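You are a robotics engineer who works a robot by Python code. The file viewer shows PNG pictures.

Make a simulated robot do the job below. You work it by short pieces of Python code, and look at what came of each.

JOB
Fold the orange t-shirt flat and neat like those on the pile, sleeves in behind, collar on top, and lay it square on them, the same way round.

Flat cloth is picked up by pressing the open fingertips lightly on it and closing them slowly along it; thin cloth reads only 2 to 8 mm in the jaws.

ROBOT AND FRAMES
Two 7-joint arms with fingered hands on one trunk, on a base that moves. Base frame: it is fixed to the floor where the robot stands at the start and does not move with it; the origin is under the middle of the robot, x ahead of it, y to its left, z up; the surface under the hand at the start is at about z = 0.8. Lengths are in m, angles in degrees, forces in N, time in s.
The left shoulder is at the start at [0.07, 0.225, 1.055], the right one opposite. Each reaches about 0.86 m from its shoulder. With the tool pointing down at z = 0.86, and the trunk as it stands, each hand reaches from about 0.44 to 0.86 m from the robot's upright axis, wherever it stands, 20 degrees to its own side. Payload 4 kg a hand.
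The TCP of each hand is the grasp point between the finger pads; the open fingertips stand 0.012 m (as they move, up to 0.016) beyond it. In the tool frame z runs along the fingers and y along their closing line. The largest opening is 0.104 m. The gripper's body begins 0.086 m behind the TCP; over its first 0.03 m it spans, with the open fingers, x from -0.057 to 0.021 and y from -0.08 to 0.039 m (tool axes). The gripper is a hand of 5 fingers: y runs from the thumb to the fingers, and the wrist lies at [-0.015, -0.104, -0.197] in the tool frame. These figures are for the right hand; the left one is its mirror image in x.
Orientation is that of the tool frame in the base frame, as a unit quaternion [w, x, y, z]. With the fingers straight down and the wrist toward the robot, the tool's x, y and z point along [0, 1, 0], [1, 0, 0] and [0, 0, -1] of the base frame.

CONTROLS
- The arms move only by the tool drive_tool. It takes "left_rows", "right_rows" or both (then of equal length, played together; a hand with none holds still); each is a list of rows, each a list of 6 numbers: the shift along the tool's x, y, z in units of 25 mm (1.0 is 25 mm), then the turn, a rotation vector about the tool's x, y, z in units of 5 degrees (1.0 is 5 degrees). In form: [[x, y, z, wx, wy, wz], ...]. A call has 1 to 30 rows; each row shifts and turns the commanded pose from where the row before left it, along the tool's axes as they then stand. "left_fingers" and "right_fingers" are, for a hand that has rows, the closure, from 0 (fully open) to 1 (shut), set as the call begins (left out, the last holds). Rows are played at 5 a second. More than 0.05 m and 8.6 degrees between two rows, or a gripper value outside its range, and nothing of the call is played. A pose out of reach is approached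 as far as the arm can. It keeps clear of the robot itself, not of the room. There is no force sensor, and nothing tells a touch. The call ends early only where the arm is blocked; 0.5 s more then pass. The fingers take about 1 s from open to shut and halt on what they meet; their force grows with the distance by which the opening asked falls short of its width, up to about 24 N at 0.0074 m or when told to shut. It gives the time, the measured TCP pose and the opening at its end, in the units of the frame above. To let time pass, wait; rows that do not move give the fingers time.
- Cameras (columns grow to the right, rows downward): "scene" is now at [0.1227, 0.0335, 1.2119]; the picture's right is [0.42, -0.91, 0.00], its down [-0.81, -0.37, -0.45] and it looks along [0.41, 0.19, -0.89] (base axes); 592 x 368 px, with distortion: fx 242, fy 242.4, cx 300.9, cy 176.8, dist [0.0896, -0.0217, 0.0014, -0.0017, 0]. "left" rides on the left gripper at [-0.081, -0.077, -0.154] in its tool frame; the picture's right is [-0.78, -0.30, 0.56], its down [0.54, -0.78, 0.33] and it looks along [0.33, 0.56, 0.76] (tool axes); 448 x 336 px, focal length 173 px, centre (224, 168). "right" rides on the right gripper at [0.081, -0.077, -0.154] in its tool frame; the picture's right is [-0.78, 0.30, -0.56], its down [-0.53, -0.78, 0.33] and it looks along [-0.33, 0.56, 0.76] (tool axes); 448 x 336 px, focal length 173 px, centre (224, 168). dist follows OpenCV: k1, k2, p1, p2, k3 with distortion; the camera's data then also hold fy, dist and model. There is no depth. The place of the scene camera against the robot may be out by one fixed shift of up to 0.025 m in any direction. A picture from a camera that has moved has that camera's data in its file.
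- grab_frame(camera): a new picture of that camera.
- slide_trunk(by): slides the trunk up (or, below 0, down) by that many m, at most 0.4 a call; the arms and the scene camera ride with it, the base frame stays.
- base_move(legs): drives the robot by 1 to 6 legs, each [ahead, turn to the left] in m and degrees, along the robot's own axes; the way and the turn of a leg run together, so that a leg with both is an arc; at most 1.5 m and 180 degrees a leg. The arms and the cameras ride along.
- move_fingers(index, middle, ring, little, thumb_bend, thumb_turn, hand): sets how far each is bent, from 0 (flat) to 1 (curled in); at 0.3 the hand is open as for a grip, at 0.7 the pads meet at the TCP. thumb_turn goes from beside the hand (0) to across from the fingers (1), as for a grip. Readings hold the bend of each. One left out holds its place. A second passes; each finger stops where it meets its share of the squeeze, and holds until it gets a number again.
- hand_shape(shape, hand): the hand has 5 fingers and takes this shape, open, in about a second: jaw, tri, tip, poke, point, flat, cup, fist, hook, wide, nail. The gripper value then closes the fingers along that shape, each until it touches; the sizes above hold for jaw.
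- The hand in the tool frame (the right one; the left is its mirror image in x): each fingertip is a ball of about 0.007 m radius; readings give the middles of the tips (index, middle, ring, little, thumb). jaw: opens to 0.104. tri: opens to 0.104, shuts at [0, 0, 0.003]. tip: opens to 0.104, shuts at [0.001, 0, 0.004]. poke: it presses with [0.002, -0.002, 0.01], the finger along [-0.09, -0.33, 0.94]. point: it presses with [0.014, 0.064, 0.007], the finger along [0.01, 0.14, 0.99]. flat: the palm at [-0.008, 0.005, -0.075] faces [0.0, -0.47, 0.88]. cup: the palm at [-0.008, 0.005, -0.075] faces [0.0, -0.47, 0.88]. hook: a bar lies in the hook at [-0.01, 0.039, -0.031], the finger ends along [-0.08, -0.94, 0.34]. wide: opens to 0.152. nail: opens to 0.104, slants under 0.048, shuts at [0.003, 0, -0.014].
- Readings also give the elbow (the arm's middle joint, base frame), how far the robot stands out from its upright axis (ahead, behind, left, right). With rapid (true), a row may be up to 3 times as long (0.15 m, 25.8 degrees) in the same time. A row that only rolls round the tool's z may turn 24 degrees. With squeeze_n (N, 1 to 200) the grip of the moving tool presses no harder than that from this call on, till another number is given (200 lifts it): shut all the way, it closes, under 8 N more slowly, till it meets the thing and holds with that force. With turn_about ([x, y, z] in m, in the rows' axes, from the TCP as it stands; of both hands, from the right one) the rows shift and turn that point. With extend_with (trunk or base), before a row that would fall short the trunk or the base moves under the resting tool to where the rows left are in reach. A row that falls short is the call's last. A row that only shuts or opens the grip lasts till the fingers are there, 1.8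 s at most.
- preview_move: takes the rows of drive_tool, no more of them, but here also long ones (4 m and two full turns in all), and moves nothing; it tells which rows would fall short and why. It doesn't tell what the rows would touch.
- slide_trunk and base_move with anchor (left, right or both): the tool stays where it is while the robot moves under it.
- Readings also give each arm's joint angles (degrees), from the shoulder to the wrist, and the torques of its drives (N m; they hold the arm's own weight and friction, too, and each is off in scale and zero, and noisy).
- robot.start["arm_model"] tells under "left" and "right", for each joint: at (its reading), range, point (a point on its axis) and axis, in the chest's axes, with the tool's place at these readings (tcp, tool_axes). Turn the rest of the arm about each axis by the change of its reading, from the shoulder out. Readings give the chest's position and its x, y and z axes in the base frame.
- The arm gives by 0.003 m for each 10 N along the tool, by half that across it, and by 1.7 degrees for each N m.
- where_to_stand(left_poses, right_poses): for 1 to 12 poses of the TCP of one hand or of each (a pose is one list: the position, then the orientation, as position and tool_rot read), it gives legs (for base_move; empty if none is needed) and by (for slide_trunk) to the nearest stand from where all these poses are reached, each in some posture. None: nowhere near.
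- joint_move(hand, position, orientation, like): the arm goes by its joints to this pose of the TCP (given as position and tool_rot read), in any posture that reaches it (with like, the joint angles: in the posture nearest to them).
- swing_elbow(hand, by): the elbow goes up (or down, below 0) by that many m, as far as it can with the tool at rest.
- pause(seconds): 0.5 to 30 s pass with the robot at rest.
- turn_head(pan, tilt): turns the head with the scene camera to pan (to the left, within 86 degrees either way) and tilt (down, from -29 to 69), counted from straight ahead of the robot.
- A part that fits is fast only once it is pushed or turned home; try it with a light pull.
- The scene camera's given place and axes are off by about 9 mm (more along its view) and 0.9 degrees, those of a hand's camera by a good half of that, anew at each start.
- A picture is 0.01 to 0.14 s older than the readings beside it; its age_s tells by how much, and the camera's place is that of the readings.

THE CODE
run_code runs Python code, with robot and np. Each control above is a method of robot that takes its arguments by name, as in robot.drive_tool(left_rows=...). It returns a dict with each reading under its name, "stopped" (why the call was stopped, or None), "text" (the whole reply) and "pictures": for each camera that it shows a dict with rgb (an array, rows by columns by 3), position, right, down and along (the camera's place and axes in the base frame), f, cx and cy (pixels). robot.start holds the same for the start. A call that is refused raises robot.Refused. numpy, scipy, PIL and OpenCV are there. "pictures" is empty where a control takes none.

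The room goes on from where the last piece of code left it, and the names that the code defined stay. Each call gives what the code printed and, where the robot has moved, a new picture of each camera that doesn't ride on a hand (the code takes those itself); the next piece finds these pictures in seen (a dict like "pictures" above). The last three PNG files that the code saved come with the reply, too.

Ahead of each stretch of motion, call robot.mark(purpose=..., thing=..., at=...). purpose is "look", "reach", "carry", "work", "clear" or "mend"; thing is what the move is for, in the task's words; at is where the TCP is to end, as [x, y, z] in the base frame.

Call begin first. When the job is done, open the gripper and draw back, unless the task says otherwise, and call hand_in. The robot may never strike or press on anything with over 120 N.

Request:
begin()

```text
The code runs in /workdir/runs/start0.
clock: 0.0
left_position: [0.4508, 0.421, 1.0646]
left_tool_rot: [-0.001, 0.706, 0.708, 0.001]
left_finger_gap: 0.1037
left_shape: jaw
left_bend: [0.3, 0.3, 0.3, 0.3, 0.3, 0.97]
left_fingertips: [[-0.0054, 0.0576, 0.0032], [0.0104, 0.0585, 0.0034], [0.0278, 0.0595, 0.0006], [0.0425, 0.0567, -0.0189], [-0.0004, -0.0586, 0.002]]
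left_joint angles: [11.0, 109.0, 13.4, 109.1, 102.0, -71.9, 23.7]
left_joint torques: [4.56, 12.29, 6.06, -4.38, -0.08, 0.81, -0.03]
left_elbow: [0.068, 0.535, 1.169]
right_position: [0.5477, 0.0333, 1.0279]
right_tool_rot: [-0.001, 0.708, 0.707, -0.001]
right_finger_gap: 0.1037
right_shape: jaw
right_bend: [0.3, 0.3, 0.3, 0.3, 0.3, 0.97]
right_fingertips: [[0.0054, 0.0585, 0.0034], [-0.0111, 0.0589, 0.0047], [-0.0287, 0.0593, -0.0001], [-0.0433, 0.0573, -0.0188], [0.0, -0.0592, 0.0023]]
right_joint angles: [101.9, 11.4, -74.2, 91.1, -114.8, 100.1, -105.9]
right_joint torques: [17.88, 1.17, 5.63, -1.37, -0.68, -0.27, 0.03]
right_elbow: [0.389, -0.271, 1.128]
trunk travel left (down, up): [-0.55, 0.39]
robot x, y, heading: [0.0016, -0.0025, 0.1]
stands out: [0.62, 0.27, 0.61, 0.34]
chest position: [0.0002, 0.0002, 1.0549]
chest axes: [[1.0, 0.0, -0.0002], [0.0, 1.0, -0.0002], [0.0002, 0.0002, 1.0]]
head pan, tilt: [24.7, 63.3]
at 0 s; pictures: scene
```

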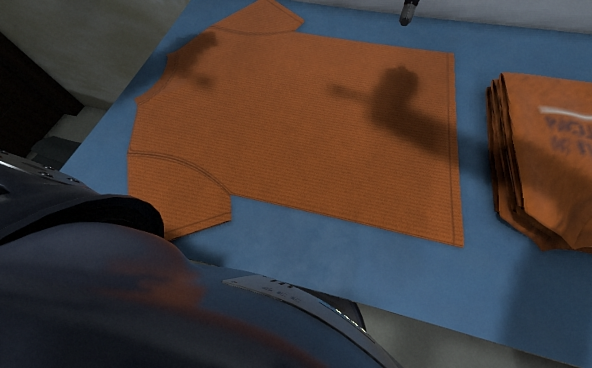

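```python
import numpy as np, cv2, json
from PIL import Image
print(robot.start.keys())
print(json.dumps(robot.start['arm_model'],default=str)[:3000])
P={}
for c in ['scene','left','right']:
    r=robot.grab_frame(camera=c)
    print(r.keys()); 
    p=r['pictures'][c]; P[c]=p
    print({k:v for k,v in p.items() if k!='rgb'})
    im=Image.fromarray(p['rgb']); im=im.resize((im.width*2,im.height*2),Image.LANCZOS); im.save(f'{c}.png')
```

```text
dict_keys(['stopped', 'text', 'clock', 'left_position', 'left_tool_rot', 'left_finger_gap', 'left_shape', 'left_bend', 'left_fingertips', 'left_joint angles', 'left_joint torques', 'left_elbow', 'right_position', 'right_tool_rot', 'right_finger_gap', 'right_shape', 'right_bend', 'right_fingertips', 'right_joint angles', 'right_joint torques', 'right_elbow', 'trunk travel left (down, up)', 'robot x, y, heading', 'stands out', 'chest position', 'chest axes', 'head pan, tilt', 'pictures', 'arm_model'])
{"left": {"at": [11.03, 109.04, 13.37, 109.12, 102.0, -71.92, 23.74], "range": [[-66.0, 170.0], [-23.0, 147.0], [-147.0, 147.0], [2.0, 144.0], [-164.0, 164.0], [-115.0, 115.0], [-172.0, 172.0]], "point": [[0.0698, 0.1548, 0.0001], [0.0698, 0.2248, 0.0001], [0.0637, 0.3184, 0.0318], [0.0675, 0.5352, 0.1139], [0.1599, 0.5148, 0.1497], [0.346, 0.4344, 0.2074], [0.3791, 0.4347, 0.1635]], "axis": [[0.0, -1.0, -0.0002], [0.9815, 0.0, 0.1914], [0.0625, -0.9452, -0.3204], [0.4031, 0.3176, -0.8583], [-0.8831, 0.381, -0.2737], [-0.3187, -0.9154, -0.2461], [-0.6014, -0.0054, 0.799]], "slides": [false, false, false, false, false, false, false], "tcp": [0.4504, 0.4206, 0.0101], "tool_axes": [[-0.0032, 1.0, 0.0044], [1.0, 0.0032, -0.0006], [-0.0006, 0.0044, -1.0]]}, "right": {"at": [101.87, 11.42, -74.19, 91.07, -114.78, 100.09, -105.92], "range": [[-66.0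, 170.0], [-23.0, 147.0], [-147.0, 147.0], [2.0, 144.0], [-164.0, 164.0], [-115.0, 115.0], [-172.0, 172.0]], "point": [[0.0698, -0.1552, 0.0], [0.0698, -0.2252, 0.0], [0.1648, -0.2448, 0.02], [0.389, -0.2717, 0.0727], [0.4194, -0.1814, 0.1068], [0.443, 0.0182, 0.1705], [0.4761, 0.0181, 0.1266]], "axis": [[0.0, -1.0, -0.0002], [0.2058, 0.0002, -0.9786], [0.9592, -0.198, 0.2017], [-0.2508, -0.2672, 0.9304], [0.1123, 0.9466, 0.3021], [-0.7679, 0.2757, -0.5783], [0.6013, -0.0014, -0.7991]], "slides": [false, false, false, false, false, false, false], "tcp": [0.5474, 0.0329, -0.0268], "tool_axes": [[0.002, 1.0, -0.0002], [1.0, -0.002, -0.0007], [-0.0007, -0.0002, -1.0]]}}
dict_keys(['stopped', 'text', 'taken', 'pictures'])
{'position': array([0.1227, 0.0335, 1.2119]), 'right': array([ 4.179e-01, -9.085e-01,  1.000e-04]), 'down': array([-0.8117, -0.3735, -0.4491]), 'along': array([ 0.408 ,  0.1876, -0.8935]), 'f': 242.0, 'cx': 300.9, 'cy': 176.8, 'fy': 242.4, 'dist': array([ 0.0896, -0.0217,  0.0014, -0.0017,  0.    ]), 'model': 'radial', 'age_s': 0.096}
dict_keys(['stopped', 'text', 'taken', 'pictures'])
{'position': array([0.3738, 0.3383, 1.2182]), 'right': array([-0.2944, -0.7749, -0.5593]), 'down': array([-0.7789,  0.5337, -0.3293]), 'along': array([ 0.5537,  0.3386, -0.7608]), 'f': 172.9, 'cx': 224.0, 'cy': 168.0, 'age_s': 0.103}
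dict_keys(['stopped', 'text', 'taken', 'pictures'])
{'position': array([0.4714, 0.1155, 1.1819]), 'right': array([ 0.2954, -0.7763,  0.557 ]), 'down': array([-0.7784, -0.5335, -0.3307]), 'along': array([ 0.5538, -0.3359, -0.7619]), 'f': 172.9, 'cx': 224.0, 'cy': 168.0, 'age_s': 0.115}
at 0 s; pictures: scene.png, left.png, right.png
```

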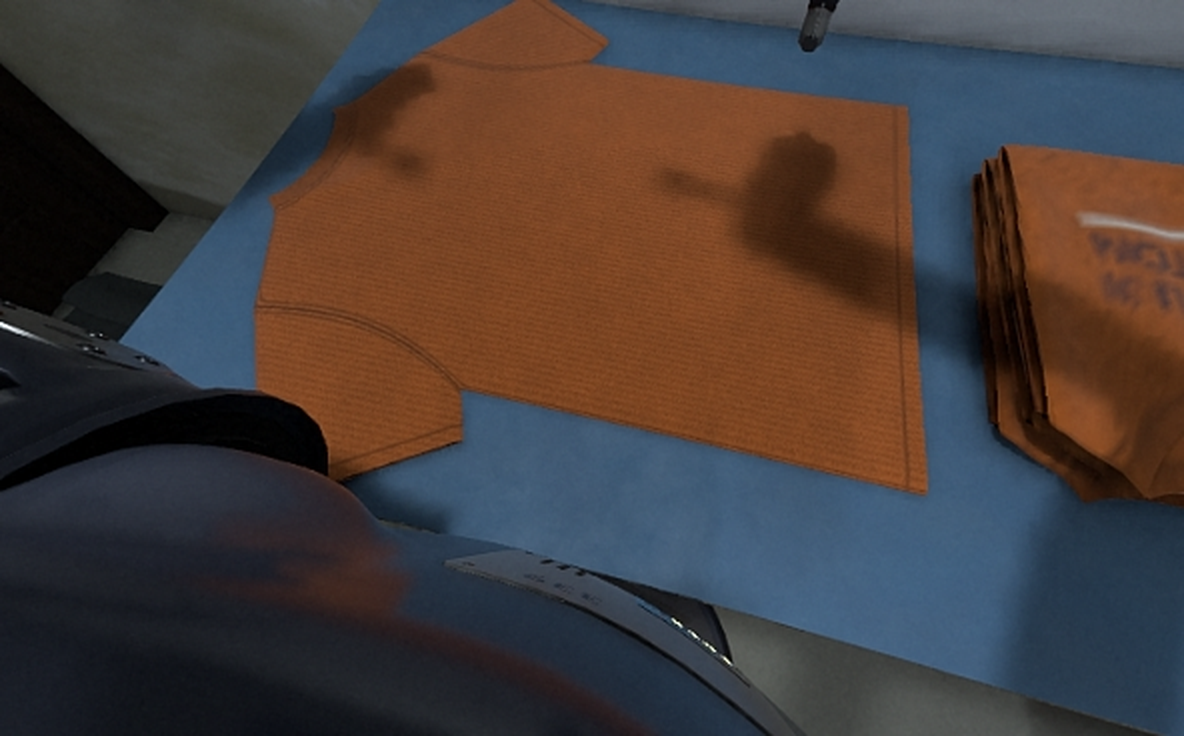

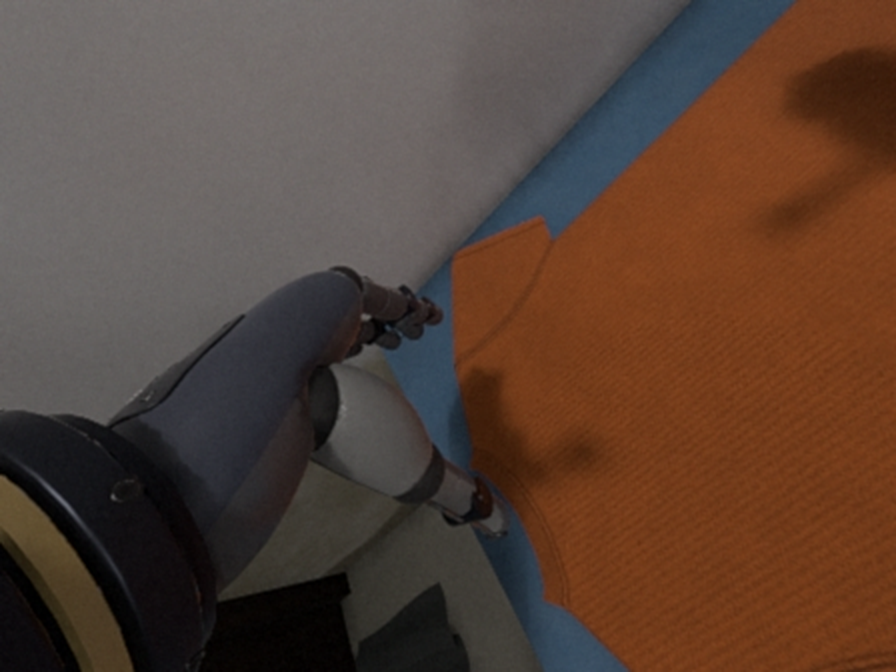

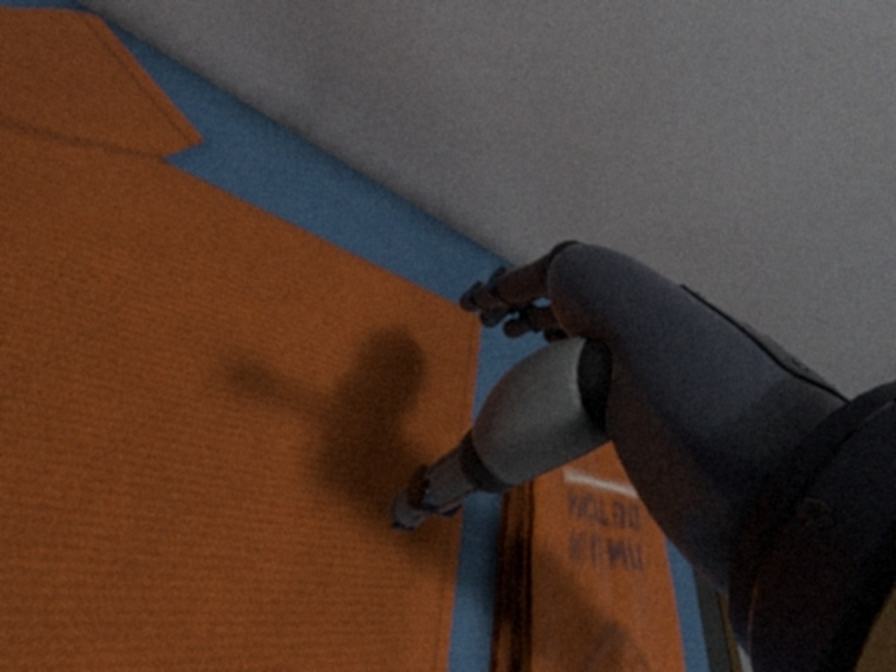

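```python
from scipy.spatial.transform import Rotation as R
def proj(p,X):
    X=np.asarray(X,float); d=X-p['position']
    x=d@p['right']; y=d@p['down']; z=d@p['along']
    z=np.where(z>1e-3,z,1e-3)
    a=x/z; b=y/z
    if 'dist' in p:
        k1,k2,p1,p2,k3=p['dist']; r2=a*a+b*b
        s=1+k1*r2+k2*r2**2+k3*r2**3
        a2=a*s+2*p1*a*b+p2*(r2+2*a*a); b2=b*s+p1*(r2+2*b*b)+2*p2*a*b
        a=np.where(r2<2.6,a2,1e3); b=np.where(r2<2.6,b2,1e3)
    return np.stack([p['f']*a+p['cx'],p.get('fy',p['f'])*b+p['cy']],-1)
def ray(p,u,v):
    K=np.array([[p['f'],0,p['cx']],[0,p.get('fy',p['f']),p['cy']],[0,0,1]])
    D=np.array(p.get('dist',np.zeros(5)),float)
    a,b=cv2.undistortPointsIter(np.array([[[u,v]]],float),K,D,None,None,(3,50,1e-9))[0,0]
    d=a*p['right']+b*p['down']+p['along']; return d/np.linalg.norm(d)
def hit(p,u,v,z=0.8):
    d=ray(p,u,v); return p['position']+d*(z-p['position'][2])/d[2]
def tri(obs):
    A=np.zeros((3,3)); b=np.zeros(3)
    for p,u,v in obs:
        d=ray(p,u,v); M=np.eye(3)-np.outer(d,d); A+=M; b+=M@p['position']
    X=np.linalg.solve(A,b)
    return X,[float(np.linalg.norm(np.cross(X-p['position'],ray(p,u,v)))) for p,u,v in obs]
def ortho(p,z=0.8,xr=(0.15,0.95),yr=(-0.65,0.7),s=1000,name=None,grid=0.05,gain=1.5):
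    xs=xr[1]-np.arange(int((xr[1]-xr[0])*s))/s; ys=yr[1]-np.arange(int((yr[1]-yr[0])*s))/s
    X,Y=np.meshgrid(xs,ys,indexing='ij')
    uv=proj(p,np.stack([X,Y,np.full_like(X,z)],-1)).astype(np.float32)
    im=cv2.remap(p['rgb'],uv[...,0],uv[...,1],cv2.INTER_CUBIC)
    im=np.clip(im.astype(float)*gain,0,255).astype(np.uint8)
    if grid:
        ov=im.copy()
        for x in np.arange(np.ceil(xr[0]/grid)*grid,xr[1],grid):
            r=int(round((xr[1]-x)*s)); cv2.line(ov,(0,r),(im.shape[1],r),(255,255,255),1)
        for y in np.arange(np.ceil(yr[0]/grid)*grid,yr[1],grid):
            c=int(round((yr[1]-y)*s)); cv2.line(ov,(c,0),(c,im.shape[0]),(255,255,255),1)
        im=cv2.addWeighted(ov,0.2,im,0.8,0)
        for x in np.arange(np.ceil(xr[0]/grid)*grid,xr[1],grid):
            r=int(round((xr[1]-x)*s)); cv2.putText(im,f'{x:.2f}',(2,r+4),0,0.42,(255,255,0),1)
        for y in np.arange(np.ceil(yr[0]/grid)*grid,yr[1],grid):
            c=int(round((yr[1]-y)*s)); cv2.putText(im,f'{y:.2f}',(c-18,12),0,0.4,(255,255,0),1)
    if name: Image.fromarray(im).save(name)
    return im
def show(p,name,k=2,gain=1.4,box=None):
    a=np.clip(p['rgb'].astype(float)*gain,0,255).astype(np.uint8)
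    if box: a=a[box[1]:box[3],box[0]:box[2]]
    im=Image.fromarray(a); im.resize((int(im.width*k),int(im.height*k)),Image.LANCZOS).save(name)
def grab(c): return robot.grab_frame(camera=c)['pictures'][c]
P0=P
robot.mark(purpose='look',thing='the pile of folded t-shirts',at=[0.5477,0.0333,1.0279])
r=robot.turn_head(pan=-15,tilt=58)
S1=grab('scene'); show(S1,'a.png')
ortho(P0['scene'],name='o0.png'); ortho(S1,name='o1.png')
print({k:v for k,v in S1.items() if k!='rgb'})
```

```text
{'position': array([ 0.1362, -0.0228,  1.2198]), 'right': array([-2.577e-01, -9.662e-01,  2.000e-04]), 'down': array([-0.8192,  0.2184, -0.5302]), 'along': array([ 0.5123, -0.1368, -0.8479]), 'f': 242.0, 'cx': 300.9, 'cy': 176.8, 'fy': 242.4, 'dist': array([ 0.0896, -0.0217,  0.0014, -0.0017,  0.    ]), 'model': 'radial', 'age_s': 0.116}
at 1 s; pictures: scene, a.png, o0.png, o1.png
```

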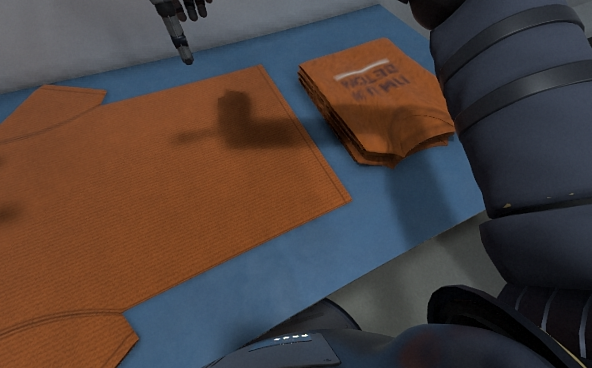

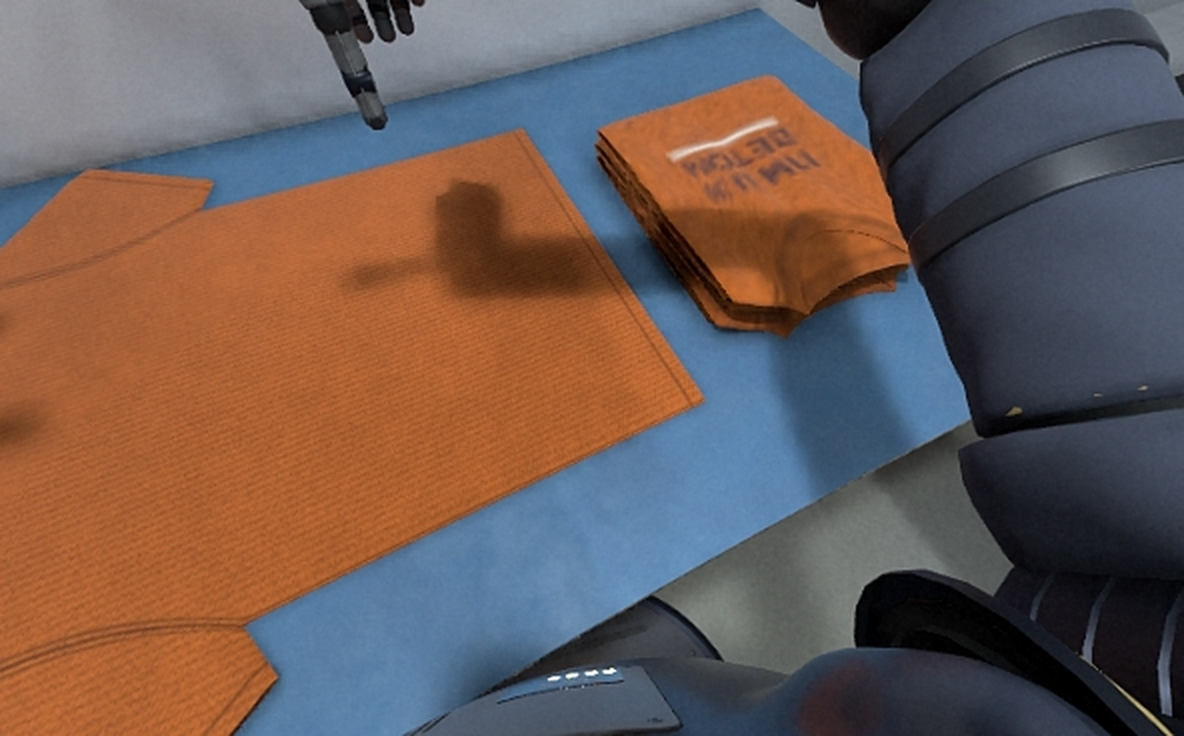

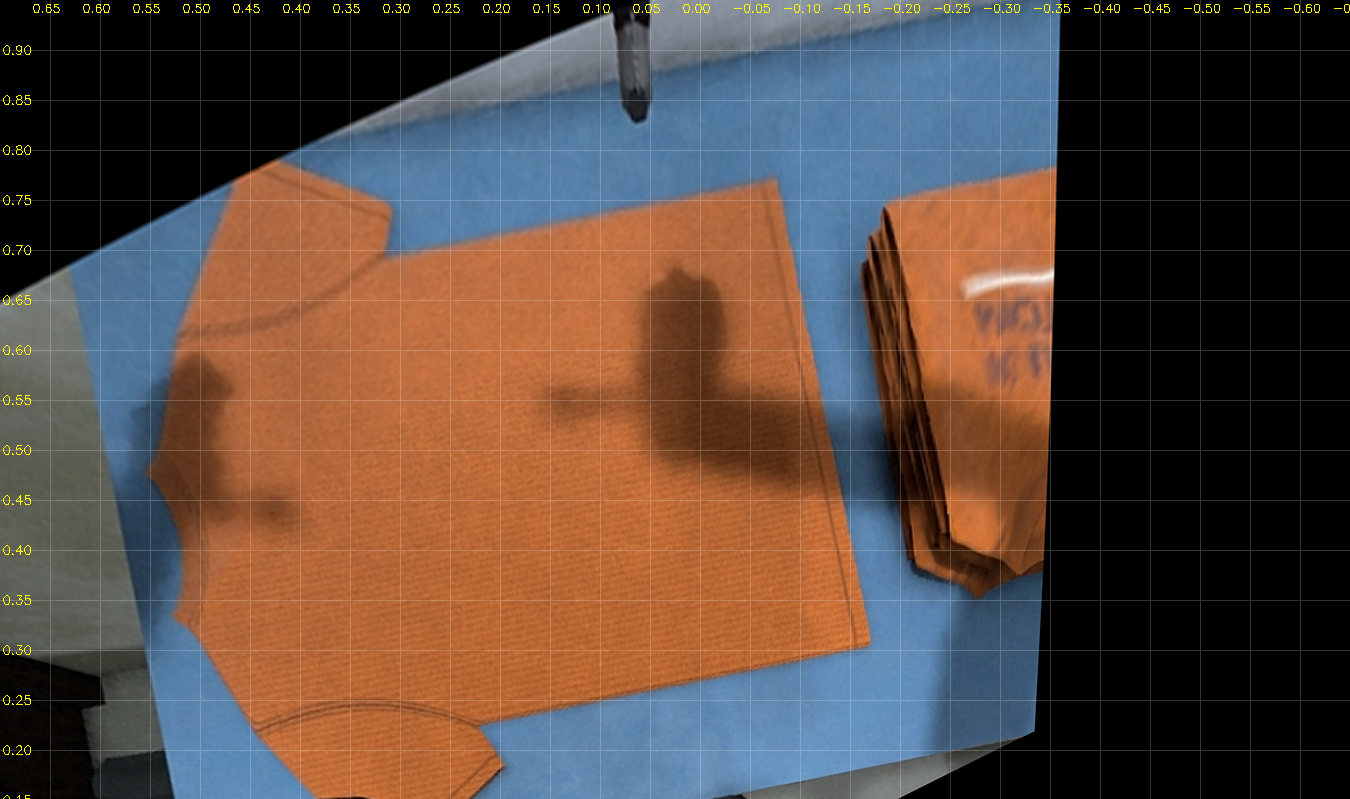

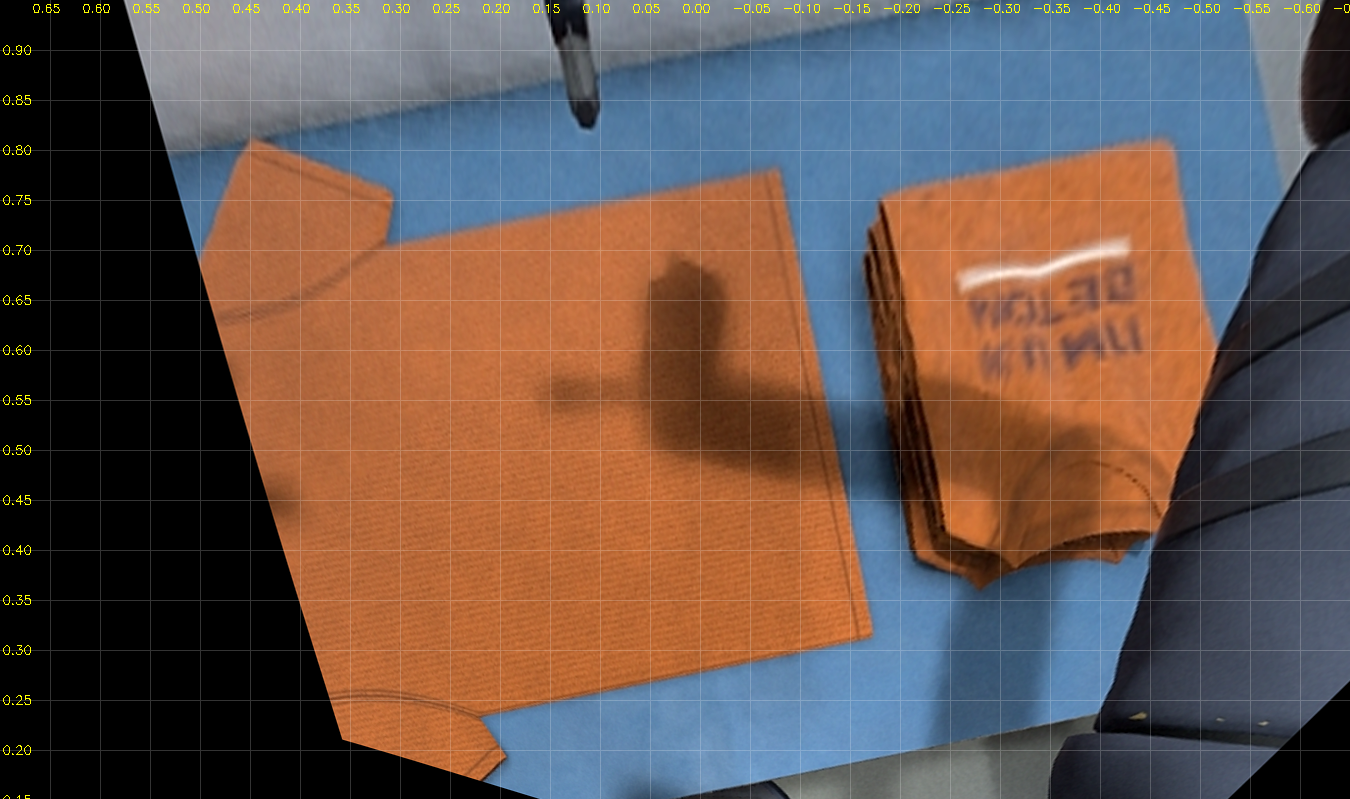

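```python
L0,R0,S0=P0['left'],P0['right'],P0['scene']
def h(u): return (u+0.5)/2-0.5
F={'armpit_far':[(L0,551,240),(R0,163,158),(S0,592,63),(S1,203,209)],
'sleeve_far_low':[(L0,542,216),(R0,203,141),(S0,608,43),(S1,214,181)],
'hem_far':[(R0,480,316),(S0,908,107),(S1,524,129)],
'sleeve_far_hi':[(L0,453,254),(R0,93,14),(S1,86,169)],
'collar_near':[(L0,545,600),(S0,272,200)],
'hem_near':[(S0,927,493),(S1,704,401)],
}
for k,o in F.items():
    o=[(p,h(u),h(v)) for p,u,v in o]
    X,e=tri(o); print(k,X.round(4),np.round(e,4))
    for p,u,v in o: print('    ',hit(p,u,v,0.8).round(4))
ortho(L0,name='oL.png',xr=(0.05,0.95)); ortho(R0,name='oR.png',xr=(0.05,0.95))
show(S1,'a.png',k=5,box=(280,20,480,190),gain=1.8)
```

```text
armpit_far [0.7285 0.3244 0.7855] [0.0068 0.0114 0.0084 0.0012]
     [0.7164 0.3182 0.8   ]
     [0.73   0.3264 0.8   ]
     [0.694  0.3108 0.8   ]
     [0.7068 0.3124 0.8   ]
sleeve_far_low [0.7736 0.3158 0.79  ] [0.008  0.012  0.0114 0.0015]
     [0.7649 0.3085 0.8   ]
     [0.78   0.3189 0.8   ]
     [0.74   0.3085 0.8   ]
     [0.7564 0.3064 0.8   ]
hem_far [ 0.8275 -0.0906  0.7726] [0.0156 0.0088 0.0071]
     [ 0.8176 -0.0916  0.8   ]
     [ 0.7701 -0.077   0.8   ]
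     [ 0.778  -0.0805  0.8   ]
sleeve_far_hi [0.8295 0.465  0.7948] [0.0037 0.0098 0.0063]
     [0.82   0.4603 0.8   ]
     [0.8347 0.4727 0.8   ]
     [0.8112 0.4501 0.8   ]
collar_near [0.3315 0.5274 0.7969] [0.0023 0.0023]
     [0.3301 0.5278 0.8   ]
     [0.3312 0.5215 0.8   ]
hem_near [ 0.3136 -0.1742  0.7922] [0.0029 0.0029]
     [ 0.3069 -0.1704  0.8   ]
     [ 0.3134 -0.1713  0.8   ]
at 1 s; pictures: oL.png, oR.png, a.png
```

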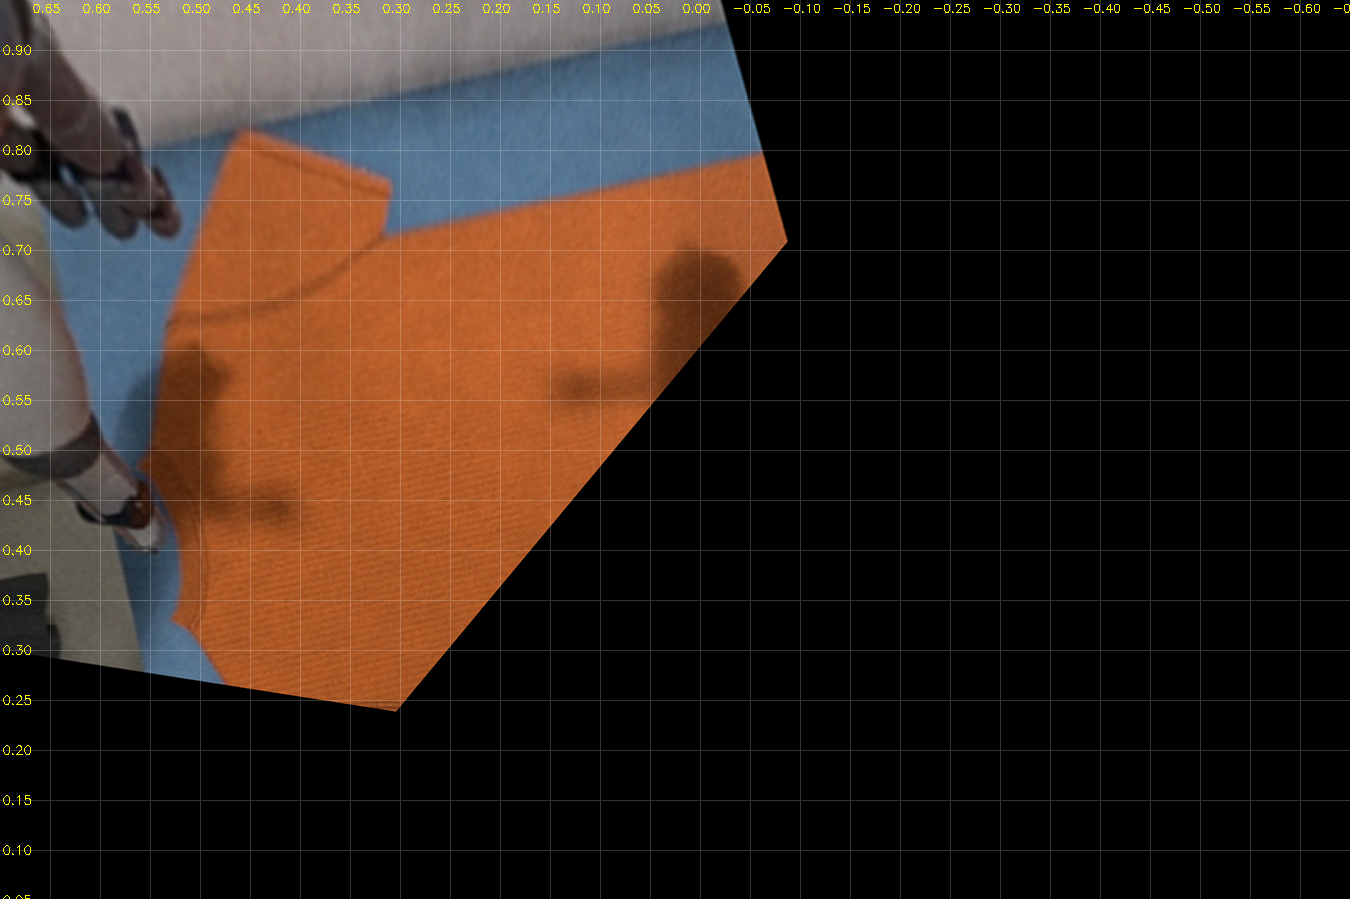

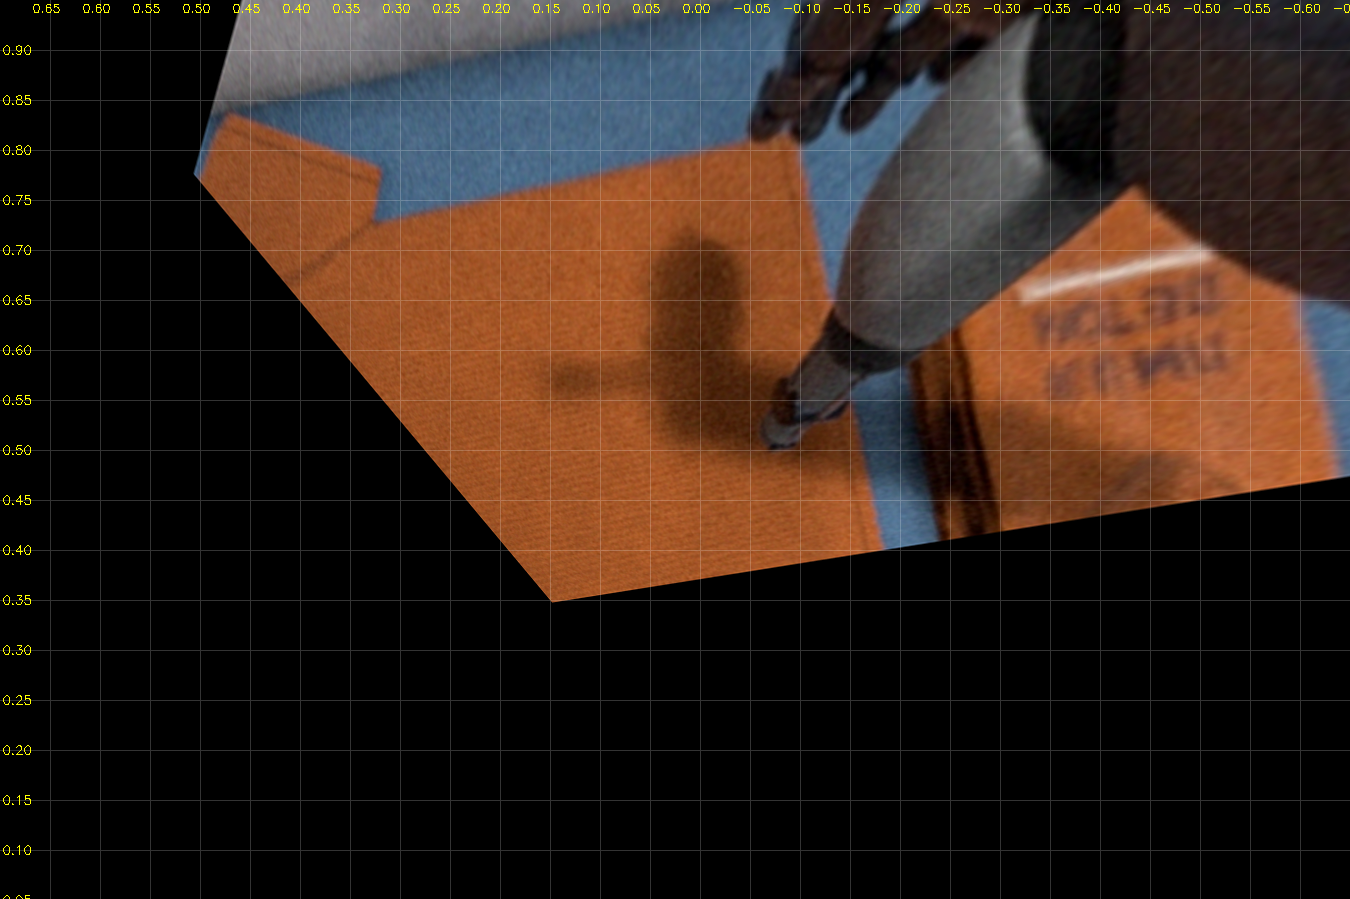

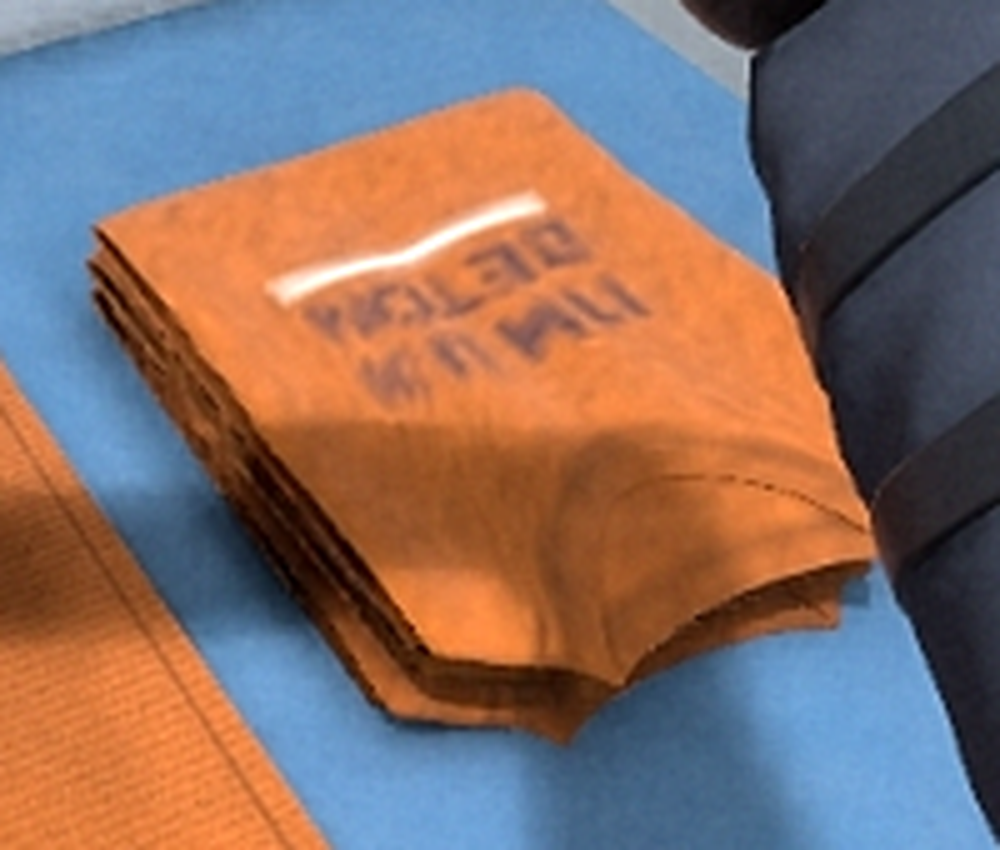

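```python
import time
from scipy.optimize import least_squares
from scipy.spatial.transform import Slerp
AM=robot.start['arm_model']
def fk(hand,q,full=False):
    m=AM[hand]; Rm=np.eye(3); t=np.zeros(3); pts=[]
    for i in range(7):
        a=np.array(m['axis'][i]); a=a/np.linalg.norm(a); p=np.array(m['point'][i])
        pts.append(Rm@p+t)
        Ri=R.from_rotvec(a*np.radians(q[i]-m['at'][i])).as_matrix()
        t=Rm@(p-Ri@p)+t; Rm=Rm@Ri
    T=Rm@np.array(m['tcp'])+t; A=Rm@np.array(m['tool_axes']).T
    return (T,A,pts) if full else (T,A)
def q2R(q): return R.from_quat([q[1],q[2],q[3],q[0]])
def R2q(r):
    x,y,z,w=r.as_quat(); return [float(w),float(x),float(y),float(z)]
TH=np.radians(11.3); U=np.array([np.cos(TH),np.sin(TH),0]); V=np.array([-np.sin(TH),np.cos(TH),0]); Z=np.array([0,0,1.])
def W(u,v,z): return u*U+v*V+z*Z
def T_(p): p=np.asarray(p); return np.array([p@U,p@V,p[2]])
RD=R.from_matrix(np.array([[0,1,0],[1,0,0],[0,0,-1.]]).T)
def ori(yaw=0,pitch=0,roll=0):
    # yaw from the table's u axis; pitch>0: fingers point forward; roll>0: fingers point left
    return R.from_euler('z',np.degrees(TH)+yaw,degrees=True)*R.from_euler('y',-pitch,degrees=True)*R.from_euler('x',roll,degrees=True)*RD
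ST=dict(robot.start); ST.update({k:v for k,v in r.items() if k!='pictures'})
CMD={h_:(np.array(ST[h_+'_position']),q2R(ST[h_+'_tool_rot'])) for h_ in ['left','right']}
def upd(r):
    ST.update({k:v for k,v in r.items() if k!='pictures'}); return r
def meas(h_): return np.array(ST[h_+'_position']),q2R(ST[h_+'_tool_rot'])
def sync():
    for h_ in CMD: CMD[h_]=meas(h_)
def mkrows(start,poses):
    p,Rr=start; rows=[]
    for p2,R2 in poses:
        d=Rr.inv().apply(p2-p)/0.025; w=np.degrees((Rr.inv()*R2).as_rotvec())/5
        rows.append([float(x) for x in list(d)+list(w)]); p,Rr=p2,R2
    return rows
def line(a,b,n,ease=True):
    s=Slerp([0,1],R.concatenate([a[1],b[1]])); out=[]
    for i in range(1,n+1):
        t=i/n
        if ease: t=0.5*t+0.5*(0.5-0.5*np.cos(np.pi*t))
        out.append((a[0]+(b[0]-a[0])*t,s(min(t,1))))
    return out
def status():
    for h_ in ['left','right']:
        p,Rr=meas(h_); c=CMD[h_]
        print(h_,'uvz',T_(p).round(4),'err mm',((T_(p)-T_(c[0]))*1000).round(1),'rot err',round(float(np.degrees((c[1].inv()*Rr).magnitude())),2),'gap',ST[h_+'_finger_gap'],'bend',ST[h_+'_bend'])
        print('    q',ST[h_+'_joint angles'],'tq',ST[h_+'_joint torques'])
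    print('clock',ST['clock'],'stopped',ST.get('stopped'),'base',ST['robot x, y, heading'],'chest z',ST['chest position'][2])
def drive(left=None,right=None,lf=None,rf=None,preview=False,**kw):
    a={}
    if left is not None: a['left_rows']=mkrows(CMD['left'],left)
    if right is not None: a['right_rows']=mkrows(CMD['right'],right)
    if preview:
        r=robot.preview_move(**a); print(r['text'][:1500]); return r
    if lf is not None: a['left_fingers']=lf
    if rf is not None: a['right_fingers']=rf
    r=upd(robot.drive_tool(**a,**kw))
    if left is not None: CMD['left']=left[-1]
    if right is not None: CMD['right']=right[-1]
    if r['stopped']: print('STOPPED',r['stopped'])
    return r
for h_ in ['left','right']:
    T,A=fk(h_,ST[h_+'_joint angles']); print(T+np.array(ST['chest position']),ST[h_+'_position'])
print(r['text'])
gl=(W(0.835,0.245,0.812),ori(-25)); gr=(W(0.725,-0.205,0.812),ori(15))
drive(left=line(CMD['left'],gl,12),right=line(CMD['right'],gr,12),preview=True)
```

```text
[0.45075844 0.42078584 1.06494854] [0.4507, 0.421, 1.0646]
[0.54746245 0.03326052 1.02828399] [0.5477, 0.0333, 1.0279]
clock: 1.5
left_position: [0.4507, 0.421, 1.0646]
left_tool_rot: [-0.002, 0.706, 0.708, 0.001]
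left_finger_gap: 0.1037
left_shape: jaw
left_bend: [0.3, 0.3, 0.3, 0.3, 0.3, 0.97]
left_fingertips: [[-0.0054, 0.0576, 0.0032], [0.0104, 0.0585, 0.0034], [0.0278, 0.0595, 0.0006], [0.0425, 0.0567, -0.0189], [-0.0004, -0.0586, 0.002]]
left_joint angles: [11.0, 109.0, 13.4, 109.1, 102.0, -71.9, 23.7]
left_joint torques: [4.47, 12.15, 6.2, -4.31, -0.09, 0.77, -0.03]
left_elbow: [0.068, 0.535, 1.169]
right_position: [0.5477, 0.0333, 1.0279]
right_tool_rot: [-0.001, 0.708, 0.707, -0.001]
right_finger_gap: 0.1037
right_shape: jaw
right_bend: [0.3, 0.3, 0.3, 0.3, 0.3, 0.97]
right_fingertips: [[0.0054, 0.0585, 0.0034], [-0.0111, 0.0589, 0.0047], [-0.0287, 0.0593, -0.0001], [-0.0433, 0.0573, -0.0188], [0.0, -0.0592, 0.0023]]
right_joint angles: [101.9, 11.4, -74.2, 91.1, -114.8, 100.1, -105.9]
right_joint torques: [17.65, 1.14, 5.59, -1.42, -0.64, -0.26, 0.03]
right_elbow: [0.389, -0.271, 1.128]
trunk travel left (down, up): [-0.55, 0.39]
robot x, y, heading: [0.0016, -0.0025, 0.1]
stands out: [0.62, 0.27, 0.61, 0.34]
chest position: [0.0002, 0.0002, 1.0549]
chest axes: [[1.0, 0.0, -0.0001], [0.0, 1.0, -0.0002], [0.0001, 0.0002, 1.0]]
head pan, tilt: [-14.9, 58.0]
left hand would fall short: row 10, 11, 12 (row 10: joint 1, 2, 5 at its end (1 is at the shoulder); short by 0.012 m and 0.0 degrees; the last pose is in reach with the trunk moved by -0.05 m; with extend_with the robot looks for a place from which the rows are in reach)
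left fingertips at the last pose, as now bent (base frame): [[0.826, 0.384, 0.81], [0.831, 0.401, 0.809], [0.836, 0.417, 0.813], [0.837, 0.432, 0.832], [0.714, 0.418, 0.81]]
right fingertips at the last pose, as now bent (base frame): [[0.801, -0.028, 0.81], [0.809, -0.043, 0.809], [0.817, -0.058, 0.813], [0.822, -0.073, 0.832], [0.699, -0.085, 0.81]]
at 1 s; pictures: scene
```

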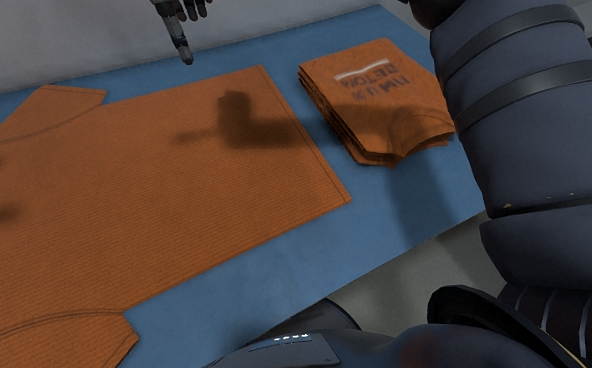

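```python
LO={h_:np.array(AM[h_]['range'])[:,0] for h_ in AM}; HI={h_:np.array(AM[h_]['range'])[:,1] for h_ in AM}
def chest(base=None,z=None):
    if base is None:
        return np.array(ST['chest position']),np.array(ST['chest axes']).T
    return np.array([base[0],base[1],z]),R.from_euler('z',base[2],degrees=True).as_matrix()
def ik(hand,pose,q0,ch=None,w=2e-5,mid=0.0):
    c,A=ch or chest(); p=A.T@(pose[0]-c); Rt=A.T@pose[1].as_matrix()
    q0=np.clip(np.array(q0,float),LO[hand]+3.1,HI[hand]-3.1)
    def f(q):
        T,M=fk(hand,q)
        return np.r_[T-p,0.2*R.from_matrix(Rt.T@M).as_rotvec(),w*(q-q0),mid*((q-(LO[hand]+HI[hand])/2)/(HI[hand]-LO[hand])*2)**3]
    s=least_squares(f,q0,bounds=(LO[hand]+3,HI[hand]-3),x_scale=30,max_nfev=60)
    e=f(s.x); T,M,pts=fk(hand,s.x,True)
    return s.x,float(np.linalg.norm(e[:6])),A@pts[3]+c
rng=np.random.default_rng(0)
def sols(hand,pose,n=25,ch=None):
    out=[]
    for i in range(n):
        q,e,el=ik(hand,pose,rng.uniform(LO[hand],HI[hand]),ch,w=1e-7)
        if e<1e-3: out.append((q,el))
    return out
np.set_printoptions(suppress=True,linewidth=170)
t=time.time()
for q,el in sorted(sols('left',gl,30),key=lambda s:s[1][2]): print(q.round(0),el.round(2))
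print(time.time()-t)
for q,el in sorted(sols('right',gr,20),key=lambda s:s[1][2]): print(q.round(0),el.round(2))
```

```text
1.945066213607788
[  64.   -5.  -16.   46. -160.   72.  169.] [ 0.37 -0.19  0.93]
[ 65. -20.  23.  46. -14. -73. -28.] [ 0.36 -0.12  0.94]
[ 76.  10. -63.  46.  60. -60.   6.] [ 0.39 -0.26  0.98]
[ 85.  12. -88.  46.  80. -51.  10.] [ 0.4  -0.27  1.03]
[ 89.  12. -98.  46.  89. -46.  10.] [ 0.4  -0.27  1.05]
[  89.   12. -100.   46.  -90.   46. -169.] [ 0.4  -0.27  1.05]
[  89.   12. -100.   46.  -90.   46. -169.] [ 0.4  -0.27  1.05]
[  93.   11. -110.   46.  100.  -42.   10.] [ 0.4  -0.27  1.07]
[  95.   10. -117.   46.  107.  -39.    9.] [ 0.4  -0.26  1.08]
at 1 s; pictures: none, as the robot has not moved
```

```python
qL=np.array([85,12,88,46,-80,51,-10.]); qL2=np.array([85,12,88,46,100,-51,169.]);qL3=np.array([85,12,88,46,-80,-51,-10.])
for pitch in [0,5,10]:
  for yaw in [-30,-15,0,15,30]:
    best=None
    for q0 in [qL,qL2,qL3]:
        q,e,el=ik('left',(W(0.835,0.25,0.812),ori(yaw,pitch)),q0,w=1e-6)
        if best is None or e<best[1]-1e-4: best=(q,e,el)
    print(pitch,yaw,best[0].round(0),round(best[1],4))
print(robot.where_to_stand(left_poses=[list(gl[0])+R2q(gl[1])],right_poses=[list(gr[0])+R2q(gr[1])])['text'][:600])
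```

```text
0 -30 [ 84.  18.  63.   7. -33. -60. -51.] 0.0061
0 -15 [ 87.   6.  98.  26. -70. -56. -45.] 0.0
0 0 [ 89.  -0. 101.  35. -80. -50. -31.] 0.0
0 15 [ 91.  -3. 107.  37. -98. -44.  -9.] 0.0
0 30 [  87.   -4.   95.   32. -104.  -49.   17.] 0.0
5 -30 [  75.   20.   12.   19. -157.   64.  133.] 0.0
5 -15 [ 81.   1.  78.  38. -44. -60. -51.] 0.0
5 0 [ 90.  -4. 103.  45. -72. -45. -42.] 0.0
5 15 [ 92.  -7. 111.  46. -94. -36. -17.] 0.0
5 30 [  87.   -9.   96.   42. -102.  -42.   13.] 0.0
10 -30 [  68.   17.   23.   31. -161.   67.  130.] 0.0
10 -15 [ 76.  -1.  71.  46. -30. -62. -54.] 0.0
10 0 [ 91.  -7. 108.  52. -65. -41. -53.] 0.0
10 15 [ 92. -11. 110.  53. -84. -31. -27.] 0.0
10 30 [  87.  -13.   98.   49. -102.  -35.   11.] 0.0
legs: [[0.15, 0.0]]
by: 0.0
at 1 s; pictures: scene
```

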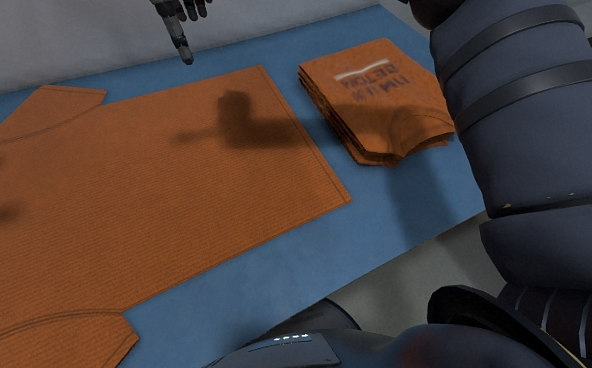

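```python
def track(hand,poses,q0,ch=None,verbose=True,mid=1e-4):
    q=np.array(q0,float); out=[]
    for p in poses:
        q,e,el=ik(hand,p,q,ch,w=3e-6,mid=mid); out.append((q,e,el))
        if verbose: print(hand,T_(p[0]).round(3),q.round(0),round(e,4),'elbow',T_(el).round(2))
    return out
preL=(W(0.62,0.27,0.99),ori(-5)); preR=(W(0.58,-0.2,0.99),ori(20))
oL=track('left',[(W(0.835,0.25,0.812),ori(-5)),(W(0.8,0.25,0.9),ori(-5)),preL],[89,0,100,35,-80,-50,-31])
oR=track('right',[(W(0.725,-0.2,0.812),ori(20)),(W(0.7,-0.2,0.9),ori(20)),preR],[89,12,-98,46,89,-46,10])
def arc(uf,r,v,sgn,yaw,pmax,n=8,z0=0.812,hk=0.75):
    return [(W(uf+sgn*r*np.cos(a),v,z0+hk*r*np.sin(a)+0.015*a/np.pi),ori(yaw,pmax*a/np.pi)) for a in np.linspace(0,np.pi,n)]
track('left',arc(0.64,0.195,0.25,1,-5,25),oL[0][0]); track('right',arc(0.64,0.09,-0.2,1,20,25),oR[0][0])
for h_,o in [('left',oL),('right',oR)]:
    q0=np.array(ST[h_+'_joint angles']); 
    print([T_(fk(h_,q0+(o[-1][0]-q0)*t)[0]+chest()[0]).round(2).tolist() for t in np.linspace(0,1,7)])
```

```text
left [0.835 0.25  0.812] [ 89.   2. 100.  33. -76. -52. -37.] 0.0 elbow [0.44 0.17 1.04]
left [0.8  0.25 0.9 ] [ 96.  -8.  94.  53. -72. -63. -45.] 0.0 elbow [0.43 0.12 1.09]
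left [0.62 0.27 0.99] [134. -20. 121. 102. -92. -57. -74.] 0.0 elbow [0.32 0.07 1.27]
right [ 0.725 -0.2    0.812] [ 87.  11. -94.  44.  91. -48.   1.] 0.0 elbow [ 0.34 -0.34  1.04]
right [ 0.7 -0.2  0.9] [ 95.  17. -92.  56.  89. -55.   9.] 0.0 elbow [ 0.32 -0.37  1.08]
right [ 0.58 -0.2   0.99] [106.  34. -90.  90.  87. -66.  28.] 0.0 elbow [ 0.26 -0.45  1.13]
left [0.835 0.25  0.812] [ 89.   2. 100.  33. -76. -52. -37.] 0.0 elbow [0.44 0.17 1.04]
left [0.816 0.25  0.878] [ 95.  -7.  99.  52. -71. -56. -48.] 0.0 elbow [0.43 0.12 1.08]
left [0.762 0.25  0.931] [102. -17.  98.  76. -65. -63. -61.] 0.0 elbow [0.41 0.07 1.12]
left [0.683 0.25  0.961] [127. -20. 124.  99. -72. -51. -84.] 0.0 elbow [0.35 0.06 1.24]
left [0.597 0.25  0.963] [ 143.  -20.  134.  121.  -63.  -48. -106.] 0.0 elbow [0.29 0.07 1.3 ]
left [0.518 0.25  0.937] [ 146.  -20.  136.  139.  -50.  -57. -127.] 0.0 elbow [0.28 0.07 1.31]
left [0.464 0.25  0.888] [ 154.    7.  144.  141.  -48.  -50. -155.] 0.0398 elbow [0.28 0.23 1.34]
left [0.445 0.25  0.827] [ 128.   15.  144.  141.  -41.  -82. -166.] 0.0459 elbow [0.39 0.25 1.24]
right [ 0.73  -0.2    0.812] [ 86.  10. -92.  41.  90. -49.  -1.] 0.0 elbow [ 0.34 -0.33  1.03]
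right [ 0.721 -0.2    0.843] [ 89.  16. -92.  52.  86. -47.   7.] 0.0 elbow [ 0.33 -0.37  1.05]
right [ 0.696 -0.2    0.869] [ 90.  23. -91.  67.  79. -46.  17.] 0.0 elbow [ 0.31 -0.41  1.06]
right [ 0.66  -0.2    0.884] [ 90.  31. -90.  82.  70. -46.  27.] 0.0 elbow [ 0.28 -0.44  1.06]
right [ 0.62  -0.2    0.886] [ 88.  38. -88.  95.  61. -46.  37.] 0.0 elbow [ 0.25 -0.47  1.05]
right [ 0.584 -0.2    0.875] [ 84.  44. -86. 106.  50. -46.  45.] 0.0 elbow [ 0.23 -0.5   1.03]
right [ 0.559 -0.2    0.854] [ 77.  48. -84. 113.  39. -44.  51.] 0.0 elbow [ 0.2  -0.51  1.  ]
right [ 0.55  -0.2    0.827] [ 69.  50. -82. 115.  27. -41.  56.] 0.0 elbow [ 0.19 -0.51  0.98]
[[0.52, 0.32, 1.06], [0.53, 0.42, 1.29], [0.4, 0.62, 1.38], [0.33, 0.78, 1.22], [0.45, 0.73, 0.99], [0.6, 0.5, 0.93], [0.62, 0.27, 0.99]]
[[0.54, -0.07, 1.03], [0.49, 0.04, 1.04], [0.47, 0.09, 1.16], [0.56, 0.05, 1.25], [0.66, -0.06, 1.23], [0.68, -0.16, 1.11], [0.58, -0.2, 0.99]]
at 1 s; pictures: none, as the robot has not moved
```

```python
for q,el in sorted(sols('left',preL,40),key=lambda s:s[1][2]): print(q.round(0),T_(el).round(2))
```

```text
[  55.   44.   -8.  102.   44. -112.   19.] [0.36 0.39 0.94]
[  58.   51.  -17.  102.   52. -106.   24.] [0.35 0.42 0.96]
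[  60.   55.  -21.  102. -125.  103. -153.] [0.34 0.43 0.97]
[  63.   58.  -27.  102.   59. -100.   29.] [0.33 0.44 0.99]
[ 76. -15.  48. 102. 136. 112. 127.] [0.41 0.08 0.99]
[ 77. -15.  48. 102. 136. 112. 127.] [0.41 0.08 0.99]
[  77.  -15.   49.  102.  -45. -112.  -54.] [0.41 0.07 1.  ]
[  77.  -15.   49.  102.  -45. -111.  -54.] [0.41 0.07 1.  ]
[ 78. -16.  50. 102. 134. 111. 126.] [0.41 0.07 1.  ]
[ 68.  62. -35. 102.  63. -95.  31.] [0.32 0.46 1.01]
[ 70.  64. -39. 102.  65. -93.  32.] [0.32 0.46 1.02]
[ 71.  64. -41. 102.  65. -93.  33.] [0.32 0.46 1.02]
[ 84. -20.  58. 102. 127. 105. 120.] [0.4  0.05 1.03]
[ 84. -20.  58. 102. 126. 105. 120.] [0.4  0.05 1.03]
[  79.   67.  -51.  102. -111.   88. -146.] [0.31 0.47 1.04]
[  92.   70.  -68.  102. -107.   83. -144.] [0.3  0.48 1.07]
[ 105.   71.  -85.  102. -104.   78. -143.] [0.29 0.48 1.09]
[105.  71. -85. 102.  76. -78.  37.] [0.29 0.48 1.09]
[ 127.   70. -112.  102.  -98.   71. -141.] [0.28 0.48 1.13]
[ 146.   65. -137.  102.  -91.   61. -140.] [0.27 0.48 1.17]
[ -26.  120.   30.  102.  -86.   55. -140.] [0.26 0.46 1.2 ]
[ -24.  122.   27.  102.  -85.   53. -141.] [0.26 0.46 1.21]
[-21. 126.  21. 102.  99. -48.  39.] [0.25 0.45 1.23]
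[-21. 126.  20. 102. 100. -47.  39.] [0.25 0.45 1.24]
[135. -20. 122. 102. -93. -56. -74.] [0.32 0.07 1.27]
[-17. 136.   8. 102. 111. -37.  34.] [0.24 0.41 1.28]
[-16. 143.   1. 102. 122. -30.  28.] [0.24 0.38 1.3 ]
[ -16.  144.    1.  102.  -57.   30. -153.] [0.24 0.38 1.31]
at 1 s; pictures: none, as the robot has not moved
```

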